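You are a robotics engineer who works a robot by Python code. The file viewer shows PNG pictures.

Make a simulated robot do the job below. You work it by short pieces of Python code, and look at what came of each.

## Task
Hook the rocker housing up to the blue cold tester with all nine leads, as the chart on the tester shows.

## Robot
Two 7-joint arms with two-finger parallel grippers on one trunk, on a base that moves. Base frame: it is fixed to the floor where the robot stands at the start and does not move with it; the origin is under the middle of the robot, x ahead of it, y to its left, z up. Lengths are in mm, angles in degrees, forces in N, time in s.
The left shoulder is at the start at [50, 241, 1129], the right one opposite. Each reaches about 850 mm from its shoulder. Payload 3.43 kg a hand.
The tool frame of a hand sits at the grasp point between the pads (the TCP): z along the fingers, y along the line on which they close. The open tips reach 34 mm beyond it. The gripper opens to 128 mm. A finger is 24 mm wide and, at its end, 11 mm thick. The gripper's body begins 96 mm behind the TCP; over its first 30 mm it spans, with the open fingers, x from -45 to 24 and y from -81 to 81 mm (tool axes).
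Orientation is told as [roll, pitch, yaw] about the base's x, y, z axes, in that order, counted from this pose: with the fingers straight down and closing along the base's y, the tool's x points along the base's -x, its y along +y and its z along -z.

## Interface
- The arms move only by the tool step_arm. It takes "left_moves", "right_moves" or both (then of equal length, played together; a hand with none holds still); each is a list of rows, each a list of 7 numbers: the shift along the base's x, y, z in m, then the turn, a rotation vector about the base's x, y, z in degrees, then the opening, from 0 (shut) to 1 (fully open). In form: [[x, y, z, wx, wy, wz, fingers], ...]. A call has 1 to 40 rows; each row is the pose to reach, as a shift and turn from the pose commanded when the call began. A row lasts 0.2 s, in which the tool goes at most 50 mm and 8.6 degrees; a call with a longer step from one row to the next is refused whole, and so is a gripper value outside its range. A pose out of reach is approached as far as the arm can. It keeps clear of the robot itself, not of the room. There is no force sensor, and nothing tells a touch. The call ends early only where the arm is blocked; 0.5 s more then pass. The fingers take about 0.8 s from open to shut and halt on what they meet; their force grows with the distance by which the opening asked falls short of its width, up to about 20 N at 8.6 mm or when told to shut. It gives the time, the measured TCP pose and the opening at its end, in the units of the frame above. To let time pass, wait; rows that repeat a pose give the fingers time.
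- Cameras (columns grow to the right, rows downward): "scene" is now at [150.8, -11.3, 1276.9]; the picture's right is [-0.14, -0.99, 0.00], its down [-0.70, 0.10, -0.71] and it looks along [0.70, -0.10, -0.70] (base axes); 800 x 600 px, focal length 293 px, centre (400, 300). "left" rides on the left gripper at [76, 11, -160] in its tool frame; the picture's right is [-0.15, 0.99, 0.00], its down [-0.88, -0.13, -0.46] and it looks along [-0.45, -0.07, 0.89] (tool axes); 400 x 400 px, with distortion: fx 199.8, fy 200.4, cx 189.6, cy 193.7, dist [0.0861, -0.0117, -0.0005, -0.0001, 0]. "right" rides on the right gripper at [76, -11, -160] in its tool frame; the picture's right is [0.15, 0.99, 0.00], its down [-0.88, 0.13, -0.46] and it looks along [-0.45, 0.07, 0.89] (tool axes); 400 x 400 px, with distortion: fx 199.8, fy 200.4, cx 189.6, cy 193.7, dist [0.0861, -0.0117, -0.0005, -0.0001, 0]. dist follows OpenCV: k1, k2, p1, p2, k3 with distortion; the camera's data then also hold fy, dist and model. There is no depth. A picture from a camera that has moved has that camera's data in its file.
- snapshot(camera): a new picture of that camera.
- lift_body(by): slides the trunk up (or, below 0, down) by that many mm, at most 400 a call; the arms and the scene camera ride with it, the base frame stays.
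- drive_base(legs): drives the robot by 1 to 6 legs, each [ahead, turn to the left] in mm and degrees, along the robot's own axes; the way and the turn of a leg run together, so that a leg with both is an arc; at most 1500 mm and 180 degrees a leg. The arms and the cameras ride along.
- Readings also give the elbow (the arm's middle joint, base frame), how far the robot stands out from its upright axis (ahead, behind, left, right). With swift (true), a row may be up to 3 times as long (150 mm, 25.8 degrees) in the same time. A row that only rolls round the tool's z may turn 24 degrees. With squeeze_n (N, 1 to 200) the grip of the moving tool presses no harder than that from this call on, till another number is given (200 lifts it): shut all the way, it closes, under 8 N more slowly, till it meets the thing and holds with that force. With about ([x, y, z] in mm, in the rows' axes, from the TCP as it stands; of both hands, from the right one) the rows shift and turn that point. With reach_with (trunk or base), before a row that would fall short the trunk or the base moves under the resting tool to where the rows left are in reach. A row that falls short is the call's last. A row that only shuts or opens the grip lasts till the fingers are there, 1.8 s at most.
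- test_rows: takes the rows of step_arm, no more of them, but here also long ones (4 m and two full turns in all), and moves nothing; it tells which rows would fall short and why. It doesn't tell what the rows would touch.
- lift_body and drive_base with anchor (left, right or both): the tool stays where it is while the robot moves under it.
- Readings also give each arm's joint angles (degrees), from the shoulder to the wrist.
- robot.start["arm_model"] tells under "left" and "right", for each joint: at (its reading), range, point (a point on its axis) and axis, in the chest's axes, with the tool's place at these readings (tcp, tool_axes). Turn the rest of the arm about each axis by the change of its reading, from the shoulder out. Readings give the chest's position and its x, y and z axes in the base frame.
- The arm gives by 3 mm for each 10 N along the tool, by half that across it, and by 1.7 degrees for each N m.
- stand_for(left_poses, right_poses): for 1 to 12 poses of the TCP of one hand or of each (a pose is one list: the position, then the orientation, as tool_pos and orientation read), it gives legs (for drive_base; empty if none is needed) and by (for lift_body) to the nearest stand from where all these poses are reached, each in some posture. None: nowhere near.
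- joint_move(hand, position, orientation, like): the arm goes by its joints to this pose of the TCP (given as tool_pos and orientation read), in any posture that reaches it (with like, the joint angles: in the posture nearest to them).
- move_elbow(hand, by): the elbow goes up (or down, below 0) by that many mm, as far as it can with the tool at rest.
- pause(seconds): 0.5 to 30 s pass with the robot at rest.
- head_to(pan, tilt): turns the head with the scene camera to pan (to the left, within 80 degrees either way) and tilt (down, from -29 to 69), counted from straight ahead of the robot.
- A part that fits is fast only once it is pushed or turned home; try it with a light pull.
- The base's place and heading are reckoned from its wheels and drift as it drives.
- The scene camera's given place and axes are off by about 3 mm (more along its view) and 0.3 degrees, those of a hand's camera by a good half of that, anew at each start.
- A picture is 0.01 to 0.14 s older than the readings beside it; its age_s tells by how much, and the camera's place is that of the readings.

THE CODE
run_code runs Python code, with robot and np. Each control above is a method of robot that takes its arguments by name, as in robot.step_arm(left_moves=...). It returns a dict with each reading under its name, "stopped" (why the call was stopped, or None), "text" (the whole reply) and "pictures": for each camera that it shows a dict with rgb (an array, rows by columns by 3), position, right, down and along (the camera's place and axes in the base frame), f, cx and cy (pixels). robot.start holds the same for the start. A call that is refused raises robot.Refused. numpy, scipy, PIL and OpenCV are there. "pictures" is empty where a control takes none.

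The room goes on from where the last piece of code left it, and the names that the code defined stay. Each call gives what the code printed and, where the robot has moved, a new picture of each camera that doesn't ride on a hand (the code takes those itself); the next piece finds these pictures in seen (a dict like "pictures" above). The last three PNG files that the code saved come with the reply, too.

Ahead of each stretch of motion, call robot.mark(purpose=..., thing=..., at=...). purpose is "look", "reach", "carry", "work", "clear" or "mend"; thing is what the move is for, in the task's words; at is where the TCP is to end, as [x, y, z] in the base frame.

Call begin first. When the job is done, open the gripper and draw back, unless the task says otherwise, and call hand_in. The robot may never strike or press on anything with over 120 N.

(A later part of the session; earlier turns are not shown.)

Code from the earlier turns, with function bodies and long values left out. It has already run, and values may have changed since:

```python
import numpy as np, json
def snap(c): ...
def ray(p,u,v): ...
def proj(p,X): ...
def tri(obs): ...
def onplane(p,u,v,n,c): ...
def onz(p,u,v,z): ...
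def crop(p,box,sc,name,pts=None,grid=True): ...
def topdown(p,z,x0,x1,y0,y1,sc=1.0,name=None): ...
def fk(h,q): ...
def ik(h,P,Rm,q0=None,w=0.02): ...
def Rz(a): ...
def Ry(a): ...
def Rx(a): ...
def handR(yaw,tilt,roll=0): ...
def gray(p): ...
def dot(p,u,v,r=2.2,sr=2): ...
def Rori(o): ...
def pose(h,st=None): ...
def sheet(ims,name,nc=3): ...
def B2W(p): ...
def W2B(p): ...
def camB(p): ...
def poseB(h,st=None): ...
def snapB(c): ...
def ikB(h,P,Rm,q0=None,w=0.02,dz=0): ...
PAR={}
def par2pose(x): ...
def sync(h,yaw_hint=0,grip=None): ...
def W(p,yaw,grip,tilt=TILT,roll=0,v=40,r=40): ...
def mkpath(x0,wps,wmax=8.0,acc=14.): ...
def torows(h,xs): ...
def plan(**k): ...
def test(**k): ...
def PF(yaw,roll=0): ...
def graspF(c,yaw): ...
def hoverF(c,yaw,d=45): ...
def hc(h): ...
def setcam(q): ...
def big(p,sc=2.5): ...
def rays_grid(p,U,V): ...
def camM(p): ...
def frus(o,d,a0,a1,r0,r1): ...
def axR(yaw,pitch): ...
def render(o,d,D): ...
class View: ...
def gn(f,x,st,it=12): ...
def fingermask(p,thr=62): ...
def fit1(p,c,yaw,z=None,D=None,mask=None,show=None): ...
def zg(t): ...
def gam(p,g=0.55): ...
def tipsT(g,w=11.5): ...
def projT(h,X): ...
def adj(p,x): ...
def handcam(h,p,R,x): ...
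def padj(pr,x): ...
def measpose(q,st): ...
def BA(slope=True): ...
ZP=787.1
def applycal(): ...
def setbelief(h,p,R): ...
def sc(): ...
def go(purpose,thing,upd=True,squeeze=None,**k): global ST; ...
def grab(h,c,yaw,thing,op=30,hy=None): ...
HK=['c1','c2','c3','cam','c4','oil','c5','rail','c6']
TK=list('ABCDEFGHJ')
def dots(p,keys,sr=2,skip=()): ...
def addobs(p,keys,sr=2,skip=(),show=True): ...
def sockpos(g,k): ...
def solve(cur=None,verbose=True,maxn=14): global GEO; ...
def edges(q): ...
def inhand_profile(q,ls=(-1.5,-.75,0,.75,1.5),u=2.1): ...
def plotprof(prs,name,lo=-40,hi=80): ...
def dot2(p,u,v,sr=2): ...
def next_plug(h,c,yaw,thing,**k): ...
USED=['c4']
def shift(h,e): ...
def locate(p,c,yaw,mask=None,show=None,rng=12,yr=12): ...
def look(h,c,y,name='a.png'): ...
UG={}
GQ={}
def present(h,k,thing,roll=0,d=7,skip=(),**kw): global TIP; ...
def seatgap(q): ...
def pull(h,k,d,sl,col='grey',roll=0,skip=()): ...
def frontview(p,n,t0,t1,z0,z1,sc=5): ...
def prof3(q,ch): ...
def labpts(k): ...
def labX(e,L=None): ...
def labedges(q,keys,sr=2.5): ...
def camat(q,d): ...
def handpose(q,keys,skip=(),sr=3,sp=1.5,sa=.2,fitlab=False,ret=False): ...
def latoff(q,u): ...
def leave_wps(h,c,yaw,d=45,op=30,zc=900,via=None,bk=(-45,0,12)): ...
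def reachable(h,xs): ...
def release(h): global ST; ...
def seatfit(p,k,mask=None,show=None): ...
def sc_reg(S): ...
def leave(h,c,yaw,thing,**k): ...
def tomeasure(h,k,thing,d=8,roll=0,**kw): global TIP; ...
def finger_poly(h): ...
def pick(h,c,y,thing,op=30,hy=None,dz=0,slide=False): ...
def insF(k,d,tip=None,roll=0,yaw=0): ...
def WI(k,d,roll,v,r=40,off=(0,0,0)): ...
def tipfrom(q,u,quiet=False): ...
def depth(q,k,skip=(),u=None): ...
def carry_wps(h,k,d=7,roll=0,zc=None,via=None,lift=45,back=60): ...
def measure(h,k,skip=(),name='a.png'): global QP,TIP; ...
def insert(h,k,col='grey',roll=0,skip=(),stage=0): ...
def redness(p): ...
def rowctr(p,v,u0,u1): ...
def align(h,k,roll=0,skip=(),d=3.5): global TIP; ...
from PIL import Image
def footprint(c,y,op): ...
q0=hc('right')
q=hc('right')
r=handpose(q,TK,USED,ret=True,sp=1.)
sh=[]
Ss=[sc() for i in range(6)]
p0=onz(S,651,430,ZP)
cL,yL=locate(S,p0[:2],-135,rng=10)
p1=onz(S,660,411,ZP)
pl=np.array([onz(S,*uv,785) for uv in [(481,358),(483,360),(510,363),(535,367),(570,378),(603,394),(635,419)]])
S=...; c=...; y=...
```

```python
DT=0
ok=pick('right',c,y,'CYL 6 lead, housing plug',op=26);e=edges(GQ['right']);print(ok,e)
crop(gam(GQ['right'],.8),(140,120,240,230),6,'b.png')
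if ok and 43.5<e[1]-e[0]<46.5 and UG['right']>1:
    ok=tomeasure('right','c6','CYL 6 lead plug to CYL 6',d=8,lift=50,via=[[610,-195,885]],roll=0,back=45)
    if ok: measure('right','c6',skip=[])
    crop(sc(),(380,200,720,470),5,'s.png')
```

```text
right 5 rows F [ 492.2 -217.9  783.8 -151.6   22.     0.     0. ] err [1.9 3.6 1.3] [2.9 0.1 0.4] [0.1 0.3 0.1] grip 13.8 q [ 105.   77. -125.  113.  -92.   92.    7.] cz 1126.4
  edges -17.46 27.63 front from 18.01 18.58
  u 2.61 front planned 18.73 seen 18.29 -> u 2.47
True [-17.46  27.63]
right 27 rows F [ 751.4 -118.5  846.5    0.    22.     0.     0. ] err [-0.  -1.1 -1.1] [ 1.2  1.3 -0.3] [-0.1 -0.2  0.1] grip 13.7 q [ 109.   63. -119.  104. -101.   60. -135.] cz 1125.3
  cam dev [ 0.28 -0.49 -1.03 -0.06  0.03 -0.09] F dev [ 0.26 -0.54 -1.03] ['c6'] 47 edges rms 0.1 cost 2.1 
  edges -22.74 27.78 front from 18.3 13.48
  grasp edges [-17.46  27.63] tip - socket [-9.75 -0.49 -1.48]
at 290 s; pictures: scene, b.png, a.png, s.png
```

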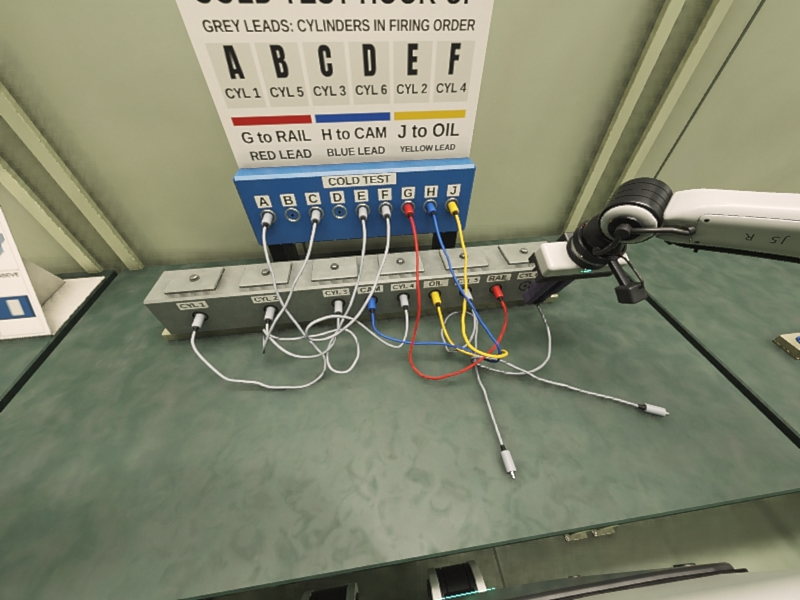

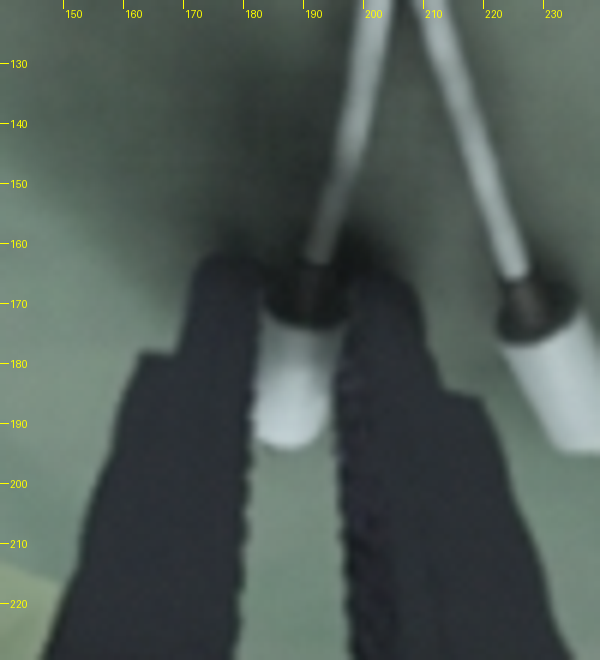

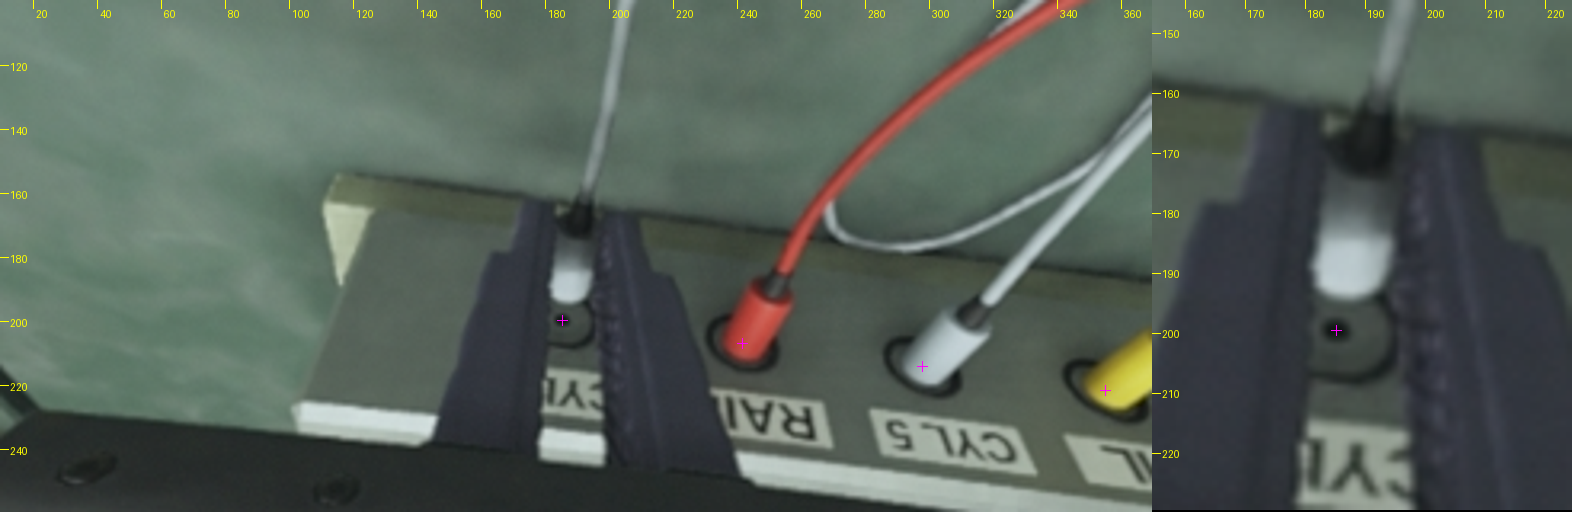

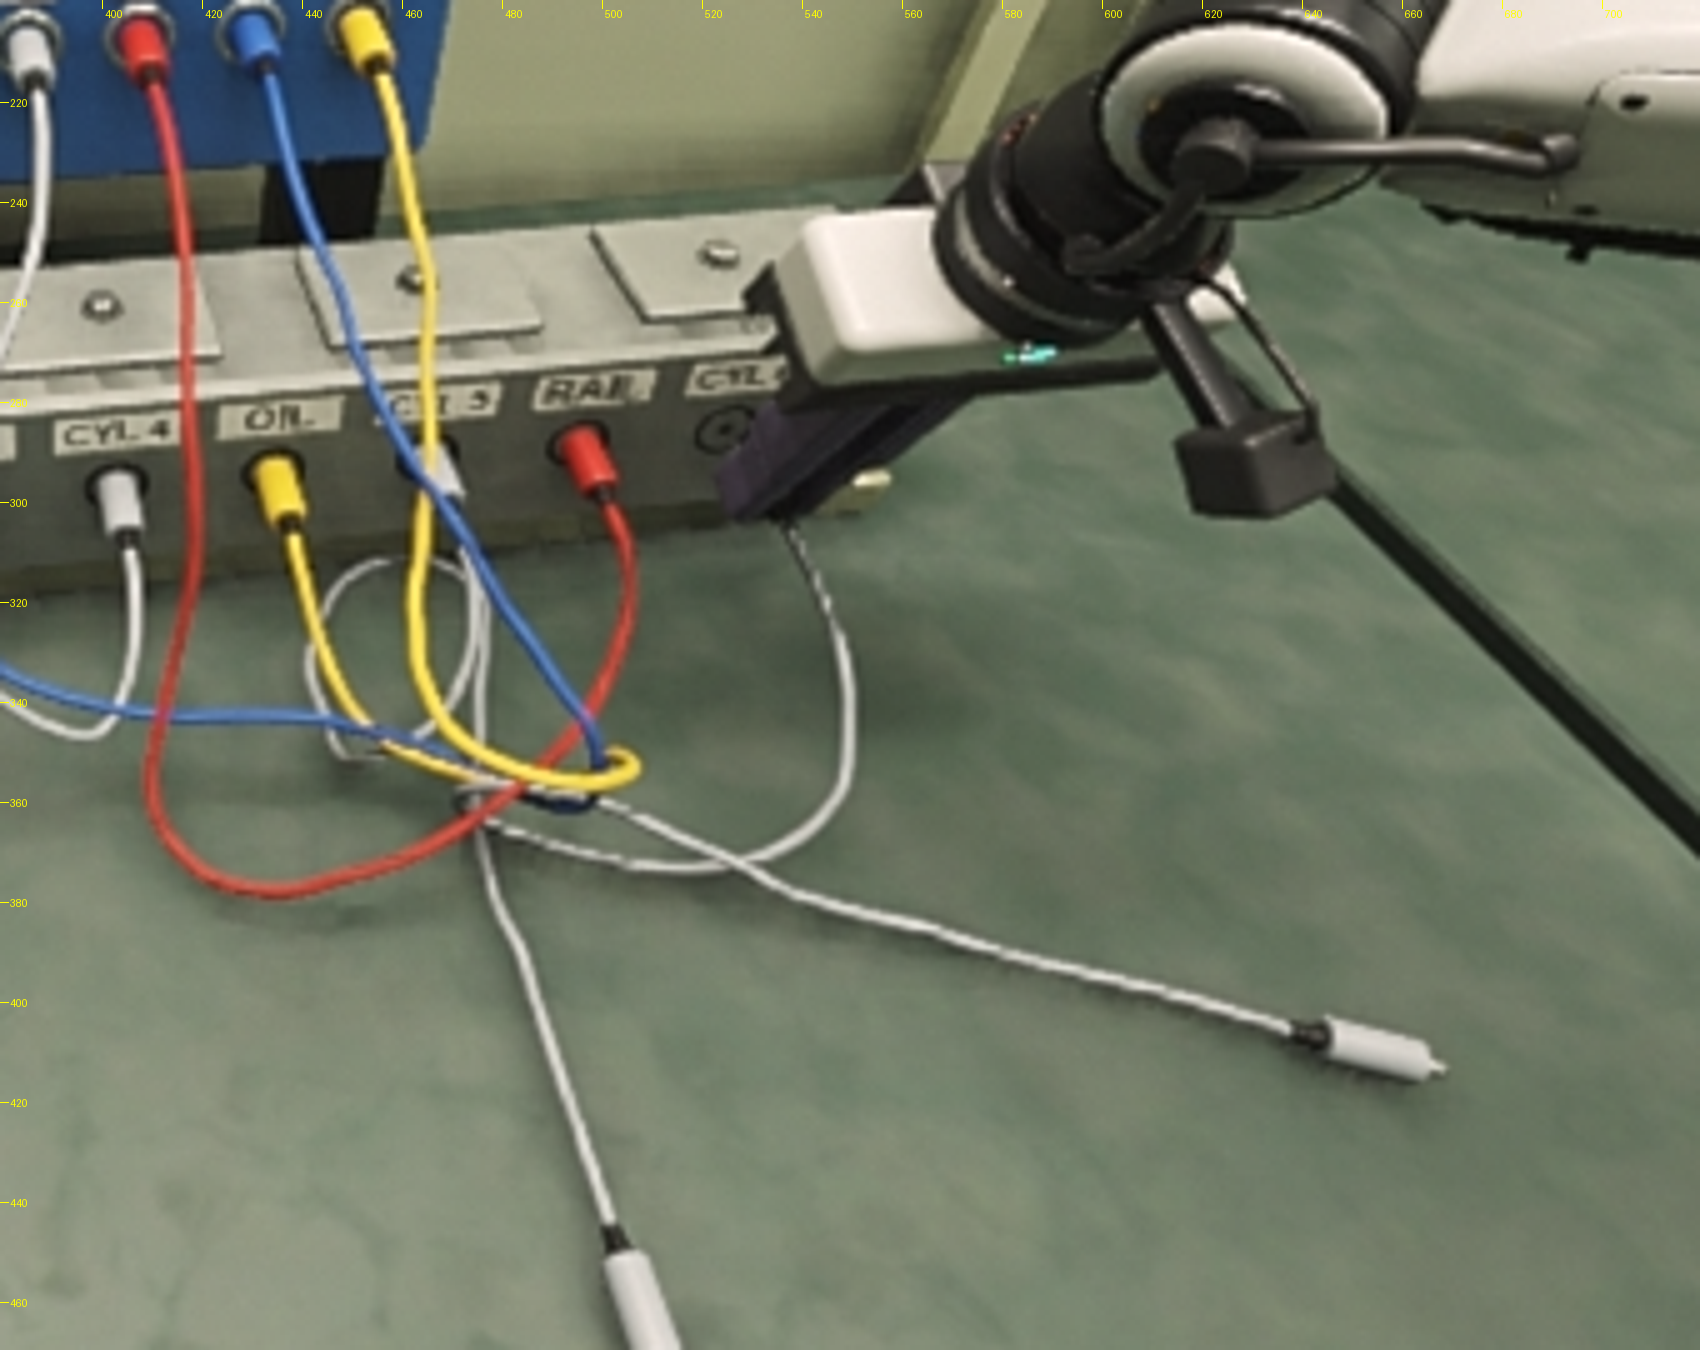

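```python
TIP=tipfrom(GQ['right'],UG['right'])
ok=insert('right','c6',roll=0);print(ok,USED)
```

```text
edges -17.46 27.63 front from 18.16 18.69
right 4 rows F [ 765.4 -118.5  846.5    0.    22.     0.     0. ] err [-3.6  0.7 -0.5] [-3.6  0.7  0.6] [-0.5 -0.  -0.1] grip 13.7 q [ 108.   61. -119.  102. -100.   60. -136.] cz 1124.9
  cam dev [ 0.56  0.3  -0.07  0.    0.01 -0.05] F dev [-3.09  0.01 -0.07] [] 44 edges rms 0.08 cost 1.3 
  edges -18.0 28.14 front from 18.64 18.15
  => tip - socket [ 2.89 -0.04 -0.07] slip -0.02
right 3 rows F [ 776.4 -118.5  846.5    0.    22.     0.     0. ] err [-7.8  1.1  1. ] [-6.  -0.5  0. ] [-0.5  0.6 -0.3] grip 13.7 q [ 107.   59. -118.   99.  -98.   60. -137.] cz 1124.9
  cam dev [ 0.64  0.08 -0.29 -0.04 -0.01 -0.02] F dev [-7.49 -0.27 -0.42] [] 44 edges rms 0.1 cost 1.8 
  edges -18.47 28.2 front from 18.7 17.69
  => tip - socket [ 9.3  -0.4  -0.71] slip -0.23
  gap 19.16
right 2 rows F [ 766.9 -118.5  846.5    0.    22.     0.     0. ] err [ 2.3  0.1 -0.7] [ 1.6  0.7 -1.2] [-0.3 -0.4  0.1] grip 13.7 q [ 108.   60. -118.  101. -100.   59. -136.] cz 1124.3
  cam dev [-0.13  0.05 -1.15 -0.01  0.   -0.04] F dev [ 2.39 -0.1  -1.06] [] 44 edges rms 0.1 cost 2.0 
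  edges -18.48 28.33 front from 18.82 17.68
  => tip - socket [ 9.73 -0.06 -0.87] slip -0.17
  gap 19.42
HOLDS
True ['c4', 'c5', 'oil', 'cam', 'c3', 'rail', 'c2', 'c1', 'A', 'E', 'C', 'G', 'F', 'H', 'J', 'c6']
at 293 s; pictures: scene, a.png
```

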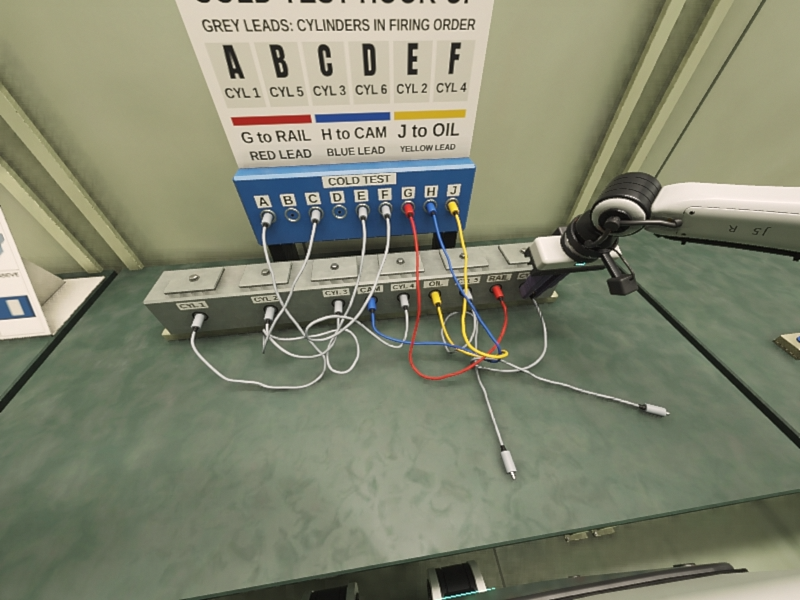

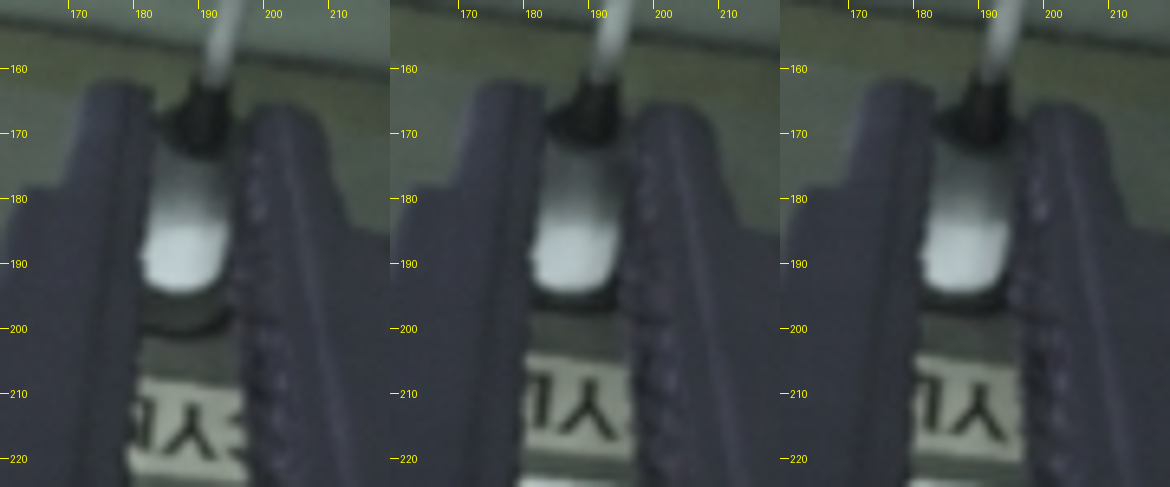

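```python
release('right')
q=hc('right')
r=handpose(q,HK,USED,ret=True,sp=1.)
for k in ['c6','rail','c5']: print(k,seatfit(r[1],k,fingermask(r[1]) if k=='c6' else None))
crop(gam(q,.8),(130,140,350,240),6,'a.png')
S=sc()
cU,yU=locate(S,onz(S,656,410,ZP)[:2],-117,rng=10)
```

```text
cam dev [-0.92  1.36 -1.18 -0.18  0.04  0.05] F dev [-0.94  1.27 -1.19] [] 45 edges rms 0.09 cost 3.7 
c6 (array([ 0.33, -0.71,  1.15, -0.28, -0.05]), np.float64(8.7))
rail (array([-0.22, -0.76,  2.38, -0.04,  0.05]), np.float64(4.2))
c5 (array([0.21, 0.06, 0.61, 0.25, 0.3 ]), np.float64(5.4))
 plug scene [ 522.4 -247.1  787.1] -116.6 e 6.4
at 293 s; pictures: scene, a.png
```

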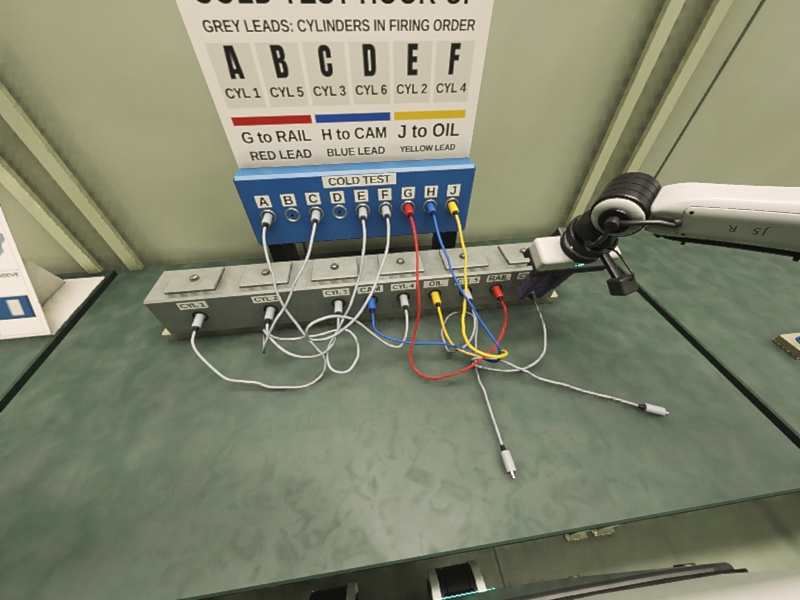

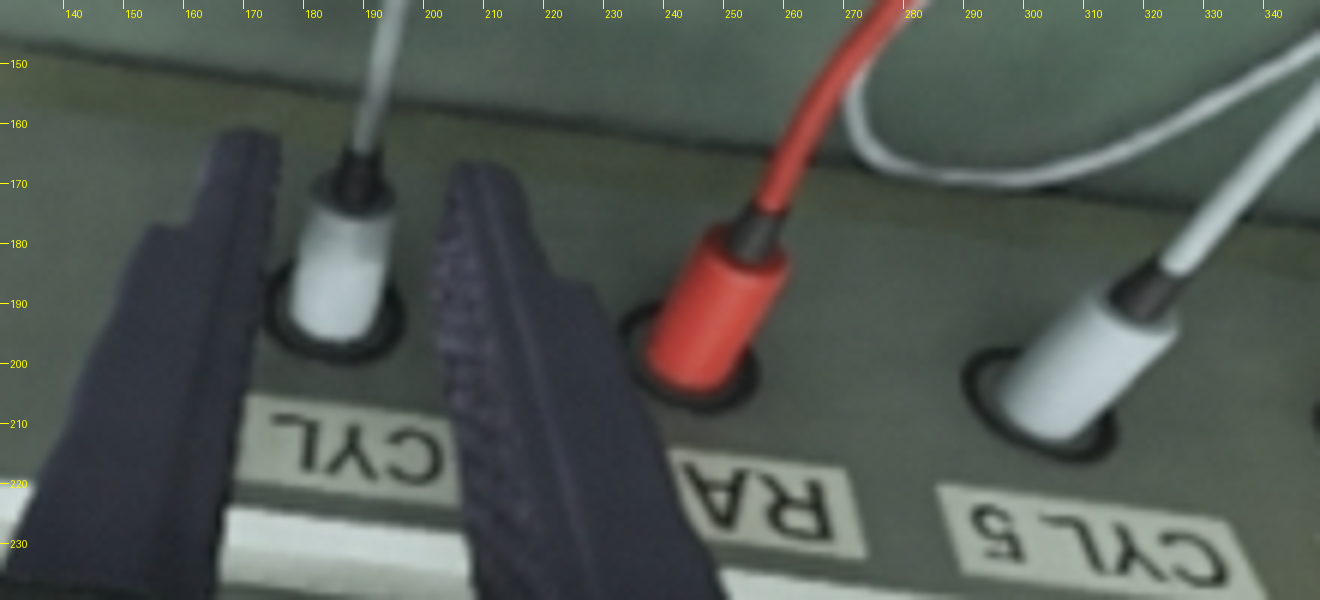

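```python
if leave('right',cU,yU,'CYL 6 lead free plug',via=[610,-185,895],bk=(-40,-12,8)):
    c,y=look('right',cU,yU);print(c,y)
    S=sc();crop(gam(S,.85),(390,270,590,410),9,'s.png')
```

```text
right 19 rows F [ 530.9 -230.2  825.5 -116.6   22.     0.    30. ] err [1.2 0.9 1.1] [2.5 0.5 1.7] [0.2 0.2 0.1] grip 29.7 q [ 110.   77. -122.  119. -100.   97.  -22.] cz 1127.6
 plug right [ 522.2 -248.7  787.1] -116.3 e 3.6
 plug scene [ 522.4 -247.   787.1] -116.9 e 8.6
[ 522.227 -248.686  787.1  ] -116.25955411066768
at 298 s; pictures: scene, a.png, s.png
```

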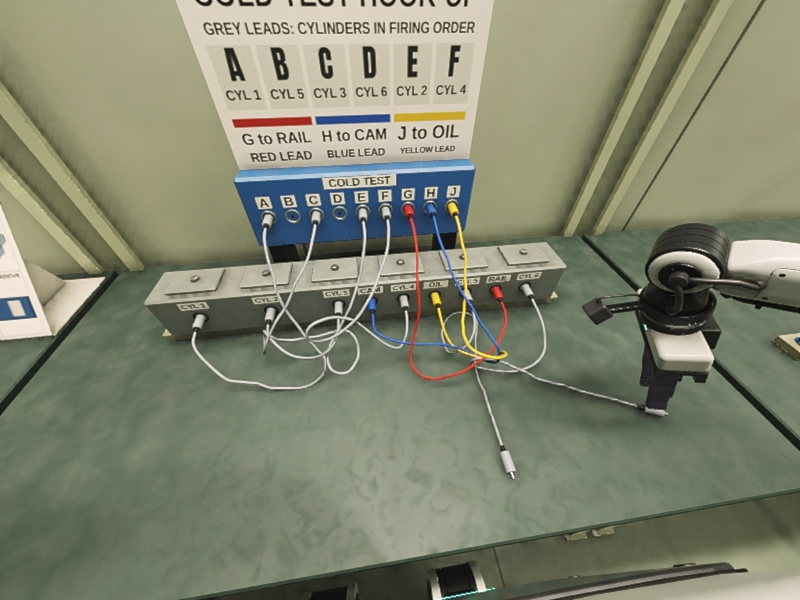

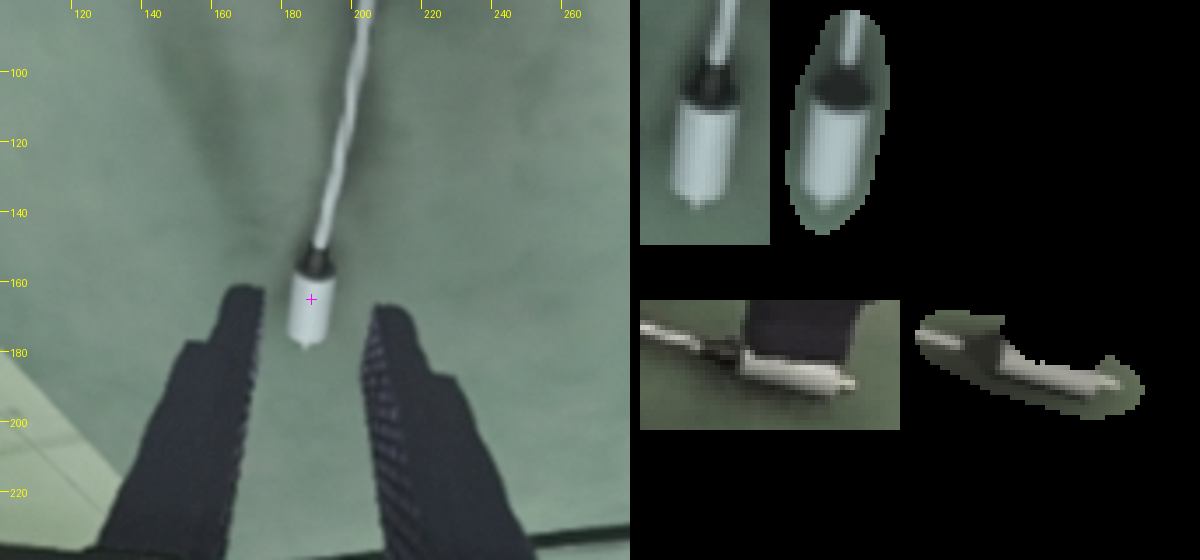

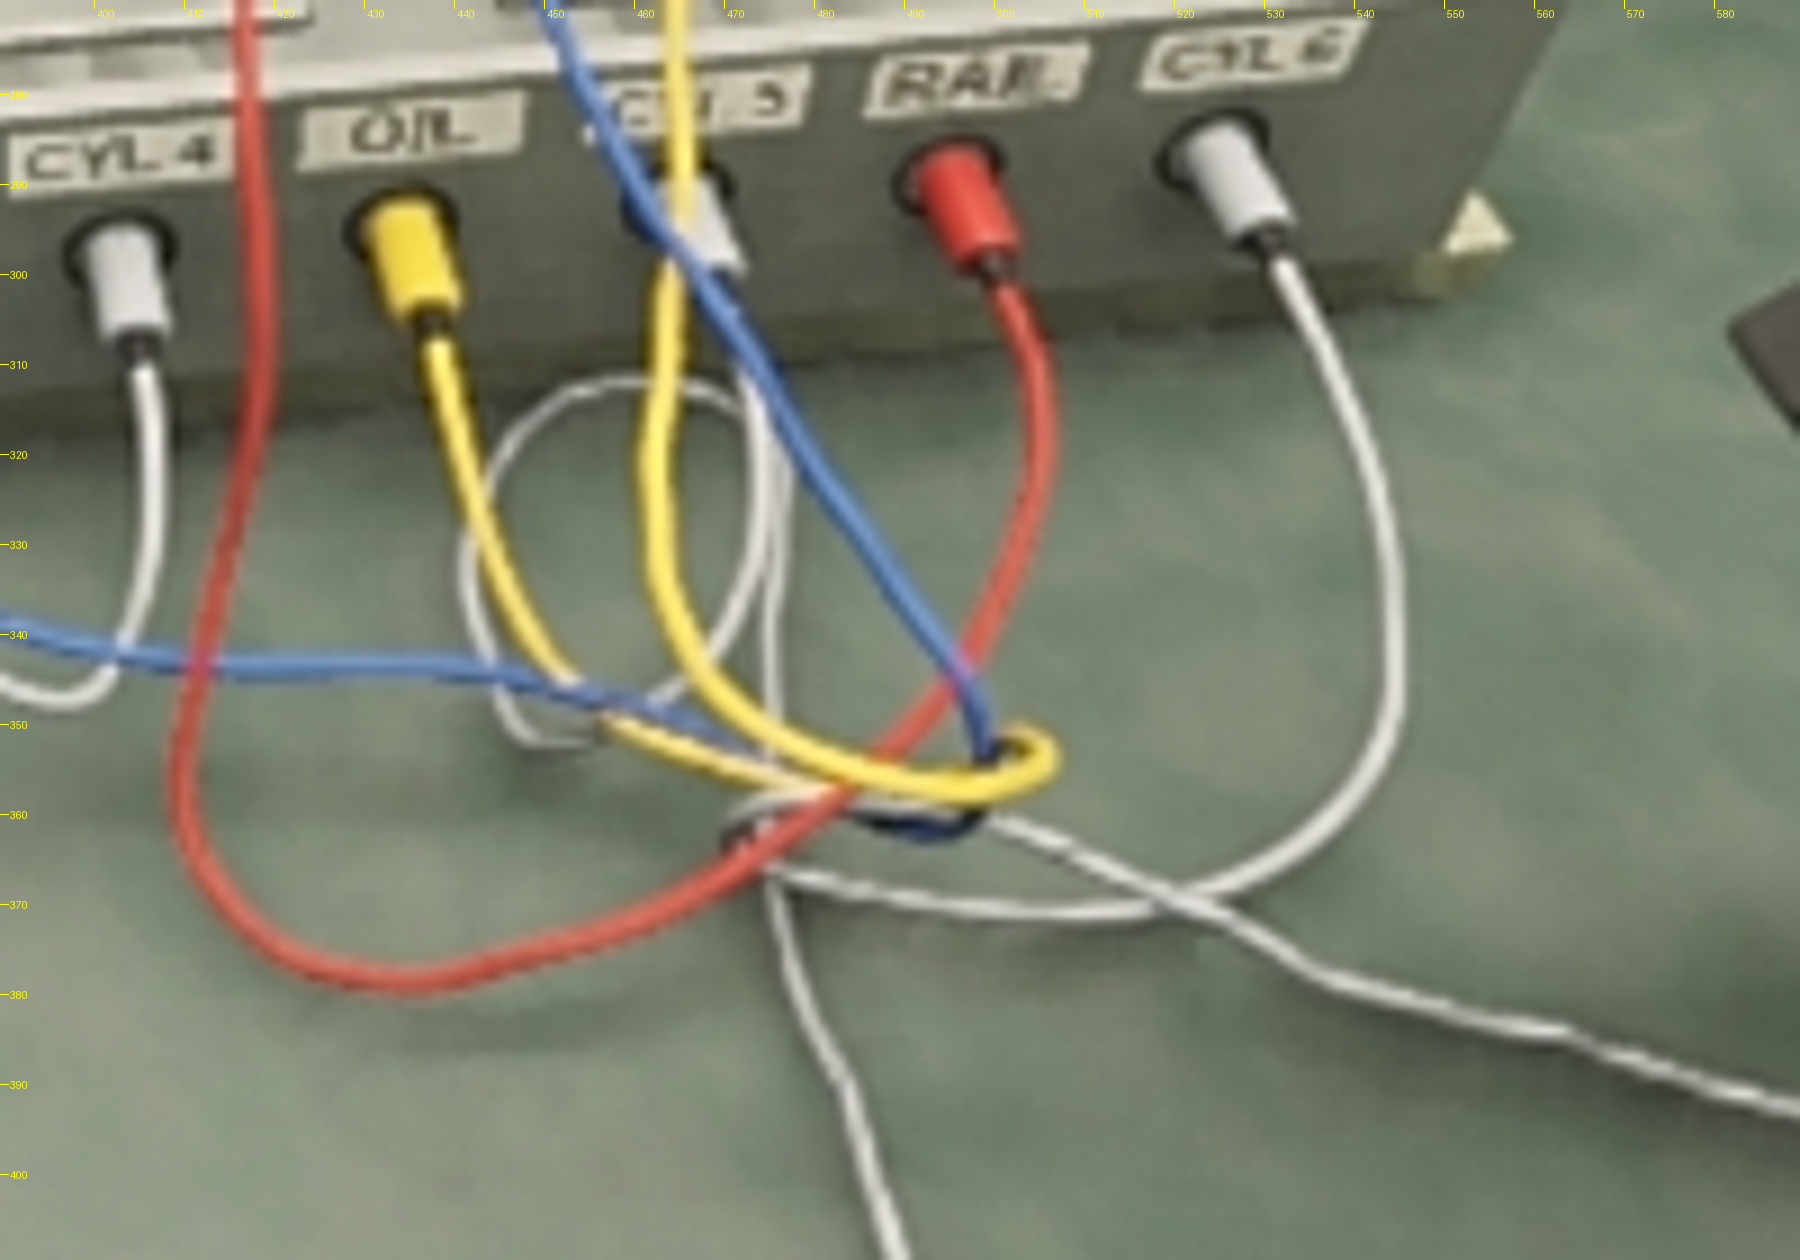

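```python
DT=0
ok=pick('right',c,y,'CYL 6 lead free plug',op=28);e=edges(GQ['right']);print(ok,e)
crop(gam(GQ['right'],.8),(140,120,240,230),6,'b.png')
TIP=tipfrom(GQ['right'],UG['right'],True)
for k,roll in[('D',0),('D',8),('D',15),('D',20),('B',15),('B',20),('B',25),('B',30),('B',35)]:
    w=carry_wps('right',k,-17,roll,lift=90,via=[[610,0,1010]],back=60)
    print(k,roll,reachable('right',plan(right=w)['right']))
```

```text
right 6 rows F [ 523.1 -246.9  783.8 -116.3   22.     0.     0. ] err [-1.8  1.2  1.5] [-1.6  0.1  0.9] [ 0.   0.1 -0.1] grip 13.7 q [ 104.   79. -125.  118. -106.   91.  -23.] cz 1127.3
  edges -20.67 24.89 front from 15.78 15.68
  u 2.28 front planned 16.05 seen 15.73 -> u 2.18
True [-20.67  24.89]
D 0 True
D 8 True
D 15 True
D 20 True
B 15 True
B 20 True
B 25 True
B 30 True
B 35 True
at 299 s; pictures: scene, b.png
```

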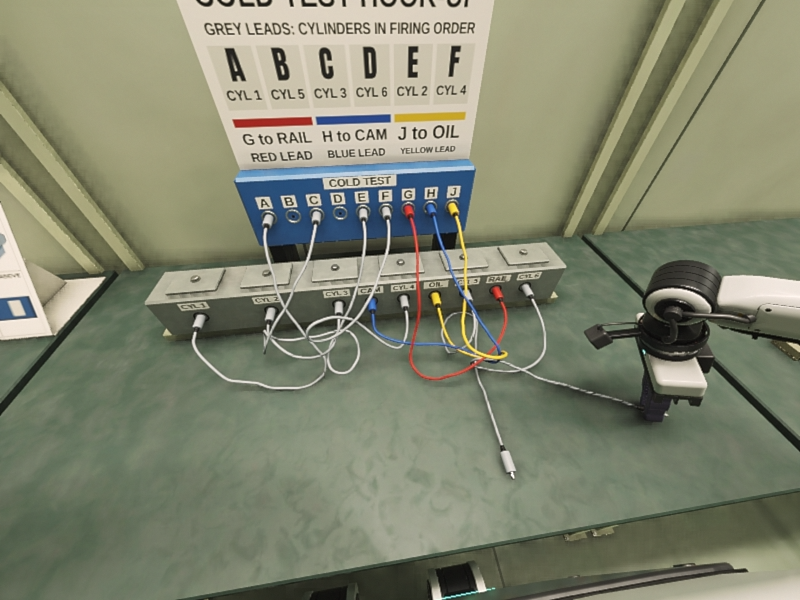

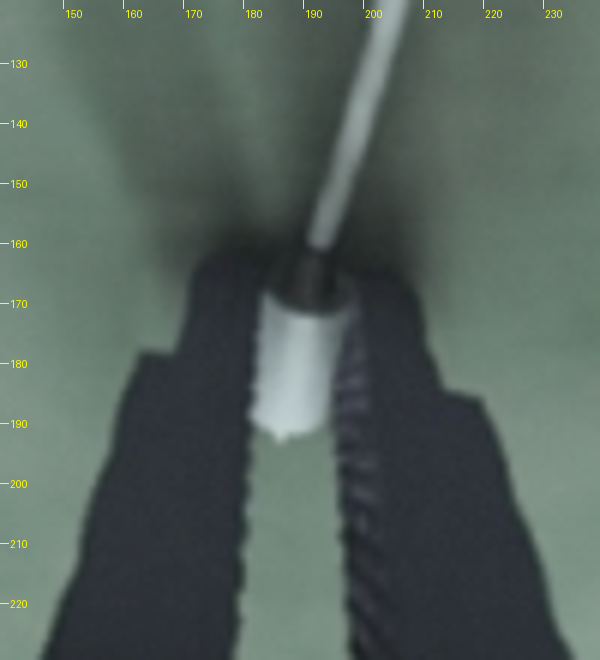

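```python
h='right';p=PAR[h][:3];y0=PAR[h][3]
w=[W(p+[6,14,80],y0,0,v=25,r=30),W([590,-30,985],y0*.5,0,roll=4,r=120,v=38),W([725,195,1008],-8,0,roll=9,v=30)]
if reachable(h,plan(right=w)[h]): go('carry','CYL 6 lead plug to socket D',right=w)
S=sc();crop(gam(S,.85),(290,160,590,420),6,'s.png');print(edges(hc(h)))
```

```text
right 21 rows F [ 725.  195. 1008.   -8.   22.    9.    0.] err [ 0.3 -0.2 -3.7] [ 1.7 -0.2 -1.7] [-0.  -0.1 -0.1] grip 13.6 q [112.  22. -94.  98. -90.  81. -92.] cz 1126.1
[-20.77  24.38]
at 304 s; pictures: scene, s.png
```

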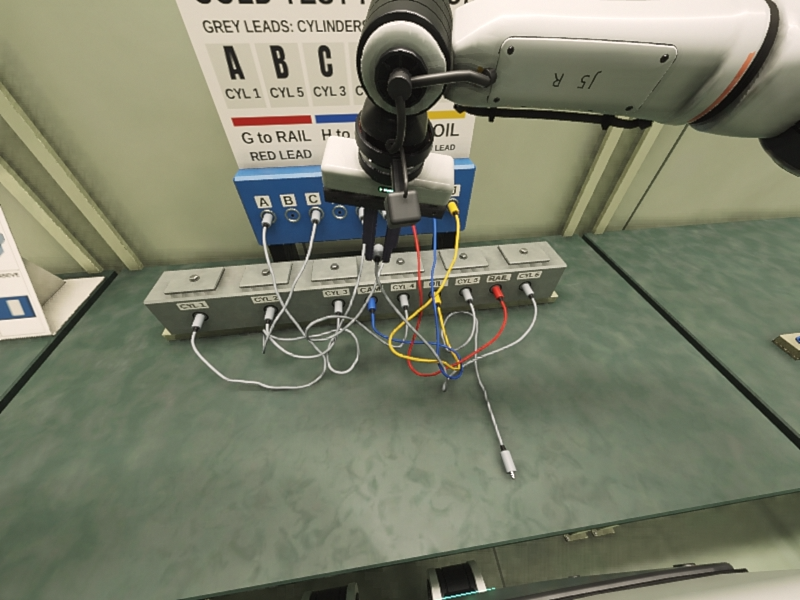

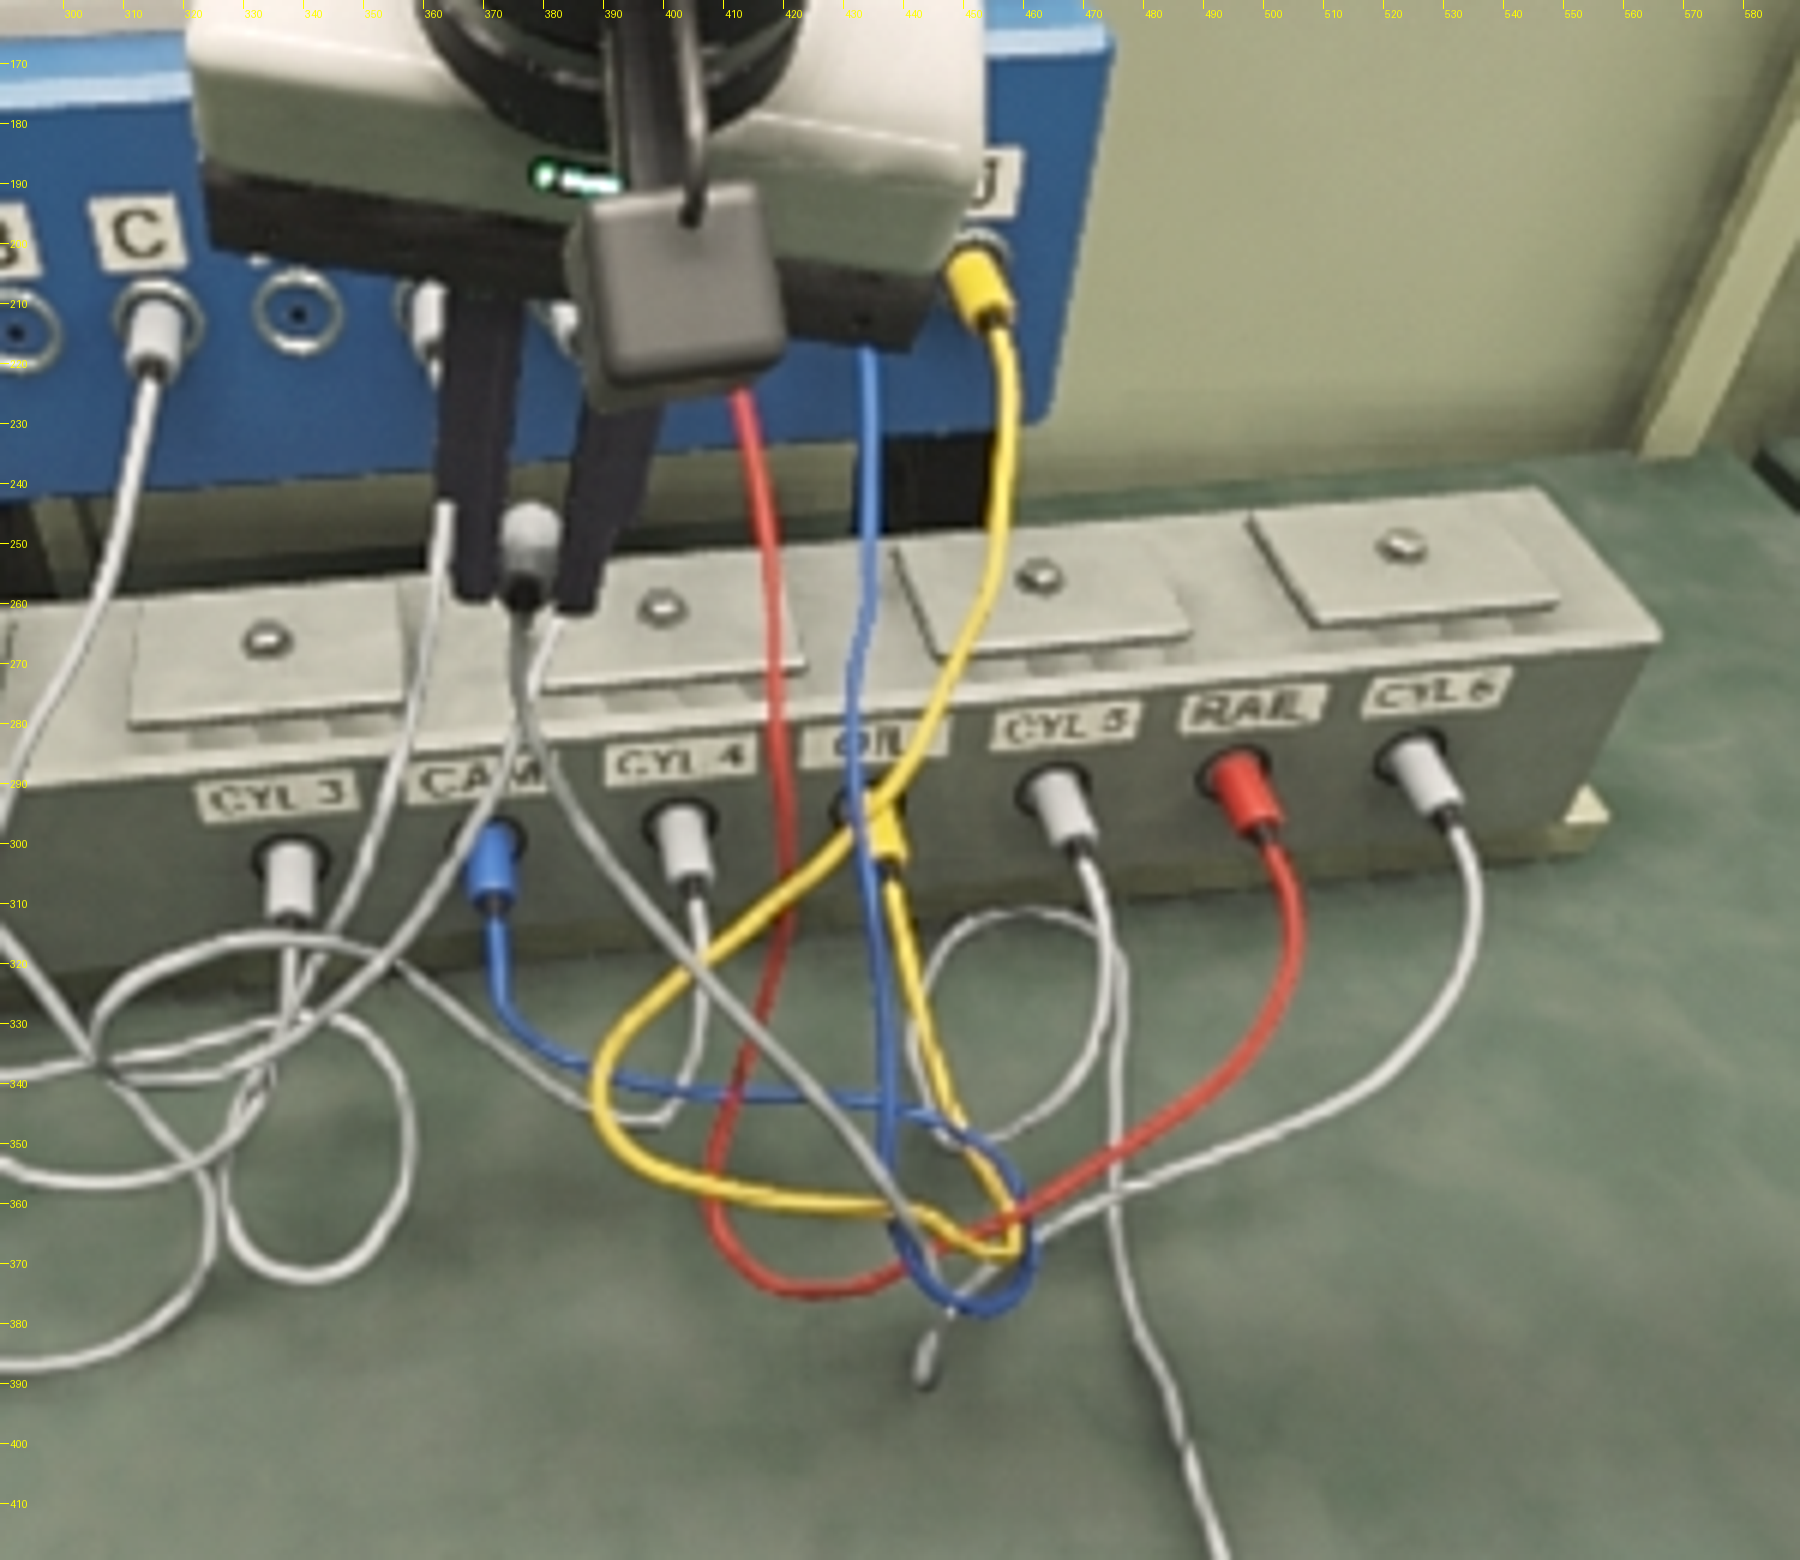

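```python
w=[WI('D',8+55,10,25,30,(0,-3,8)),WI('D',30,10,18,12),WI('D',8,10,6)]
if reachable(h,plan(right=w)[h]):
    ok=go('carry','CYL 6 lead plug to socket D',right=w)
    if ok: measure(h,'D')
S=sc();crop(gam(S,.85),(290,160,590,420),6,'s.png')
```

```text
right 10 rows F [851.9 256.7 992.3   0.   22.   10.    0. ] err [-1.5 -0.5  0.5] [-1.2  0.4  1.4] [0.  0.1 0. ] grip 13.6 q [ 104.    3.  -92.   56.  -89.   76. -124.] cz 1126.1
  cam dev [-0.99  0.95 -0.35  0.08  0.35  0.03] F dev [-1.18  1.   -0.42] ['B'] 58 edges rms 0.3 cost 18.0 
  edges -20.89 23.98 front from 15.02 15.54
  grasp edges [-20.67  24.89] tip - socket [-10.79   1.01   0.1 ]
at 307 s; pictures: scene, a.png, s.png
```

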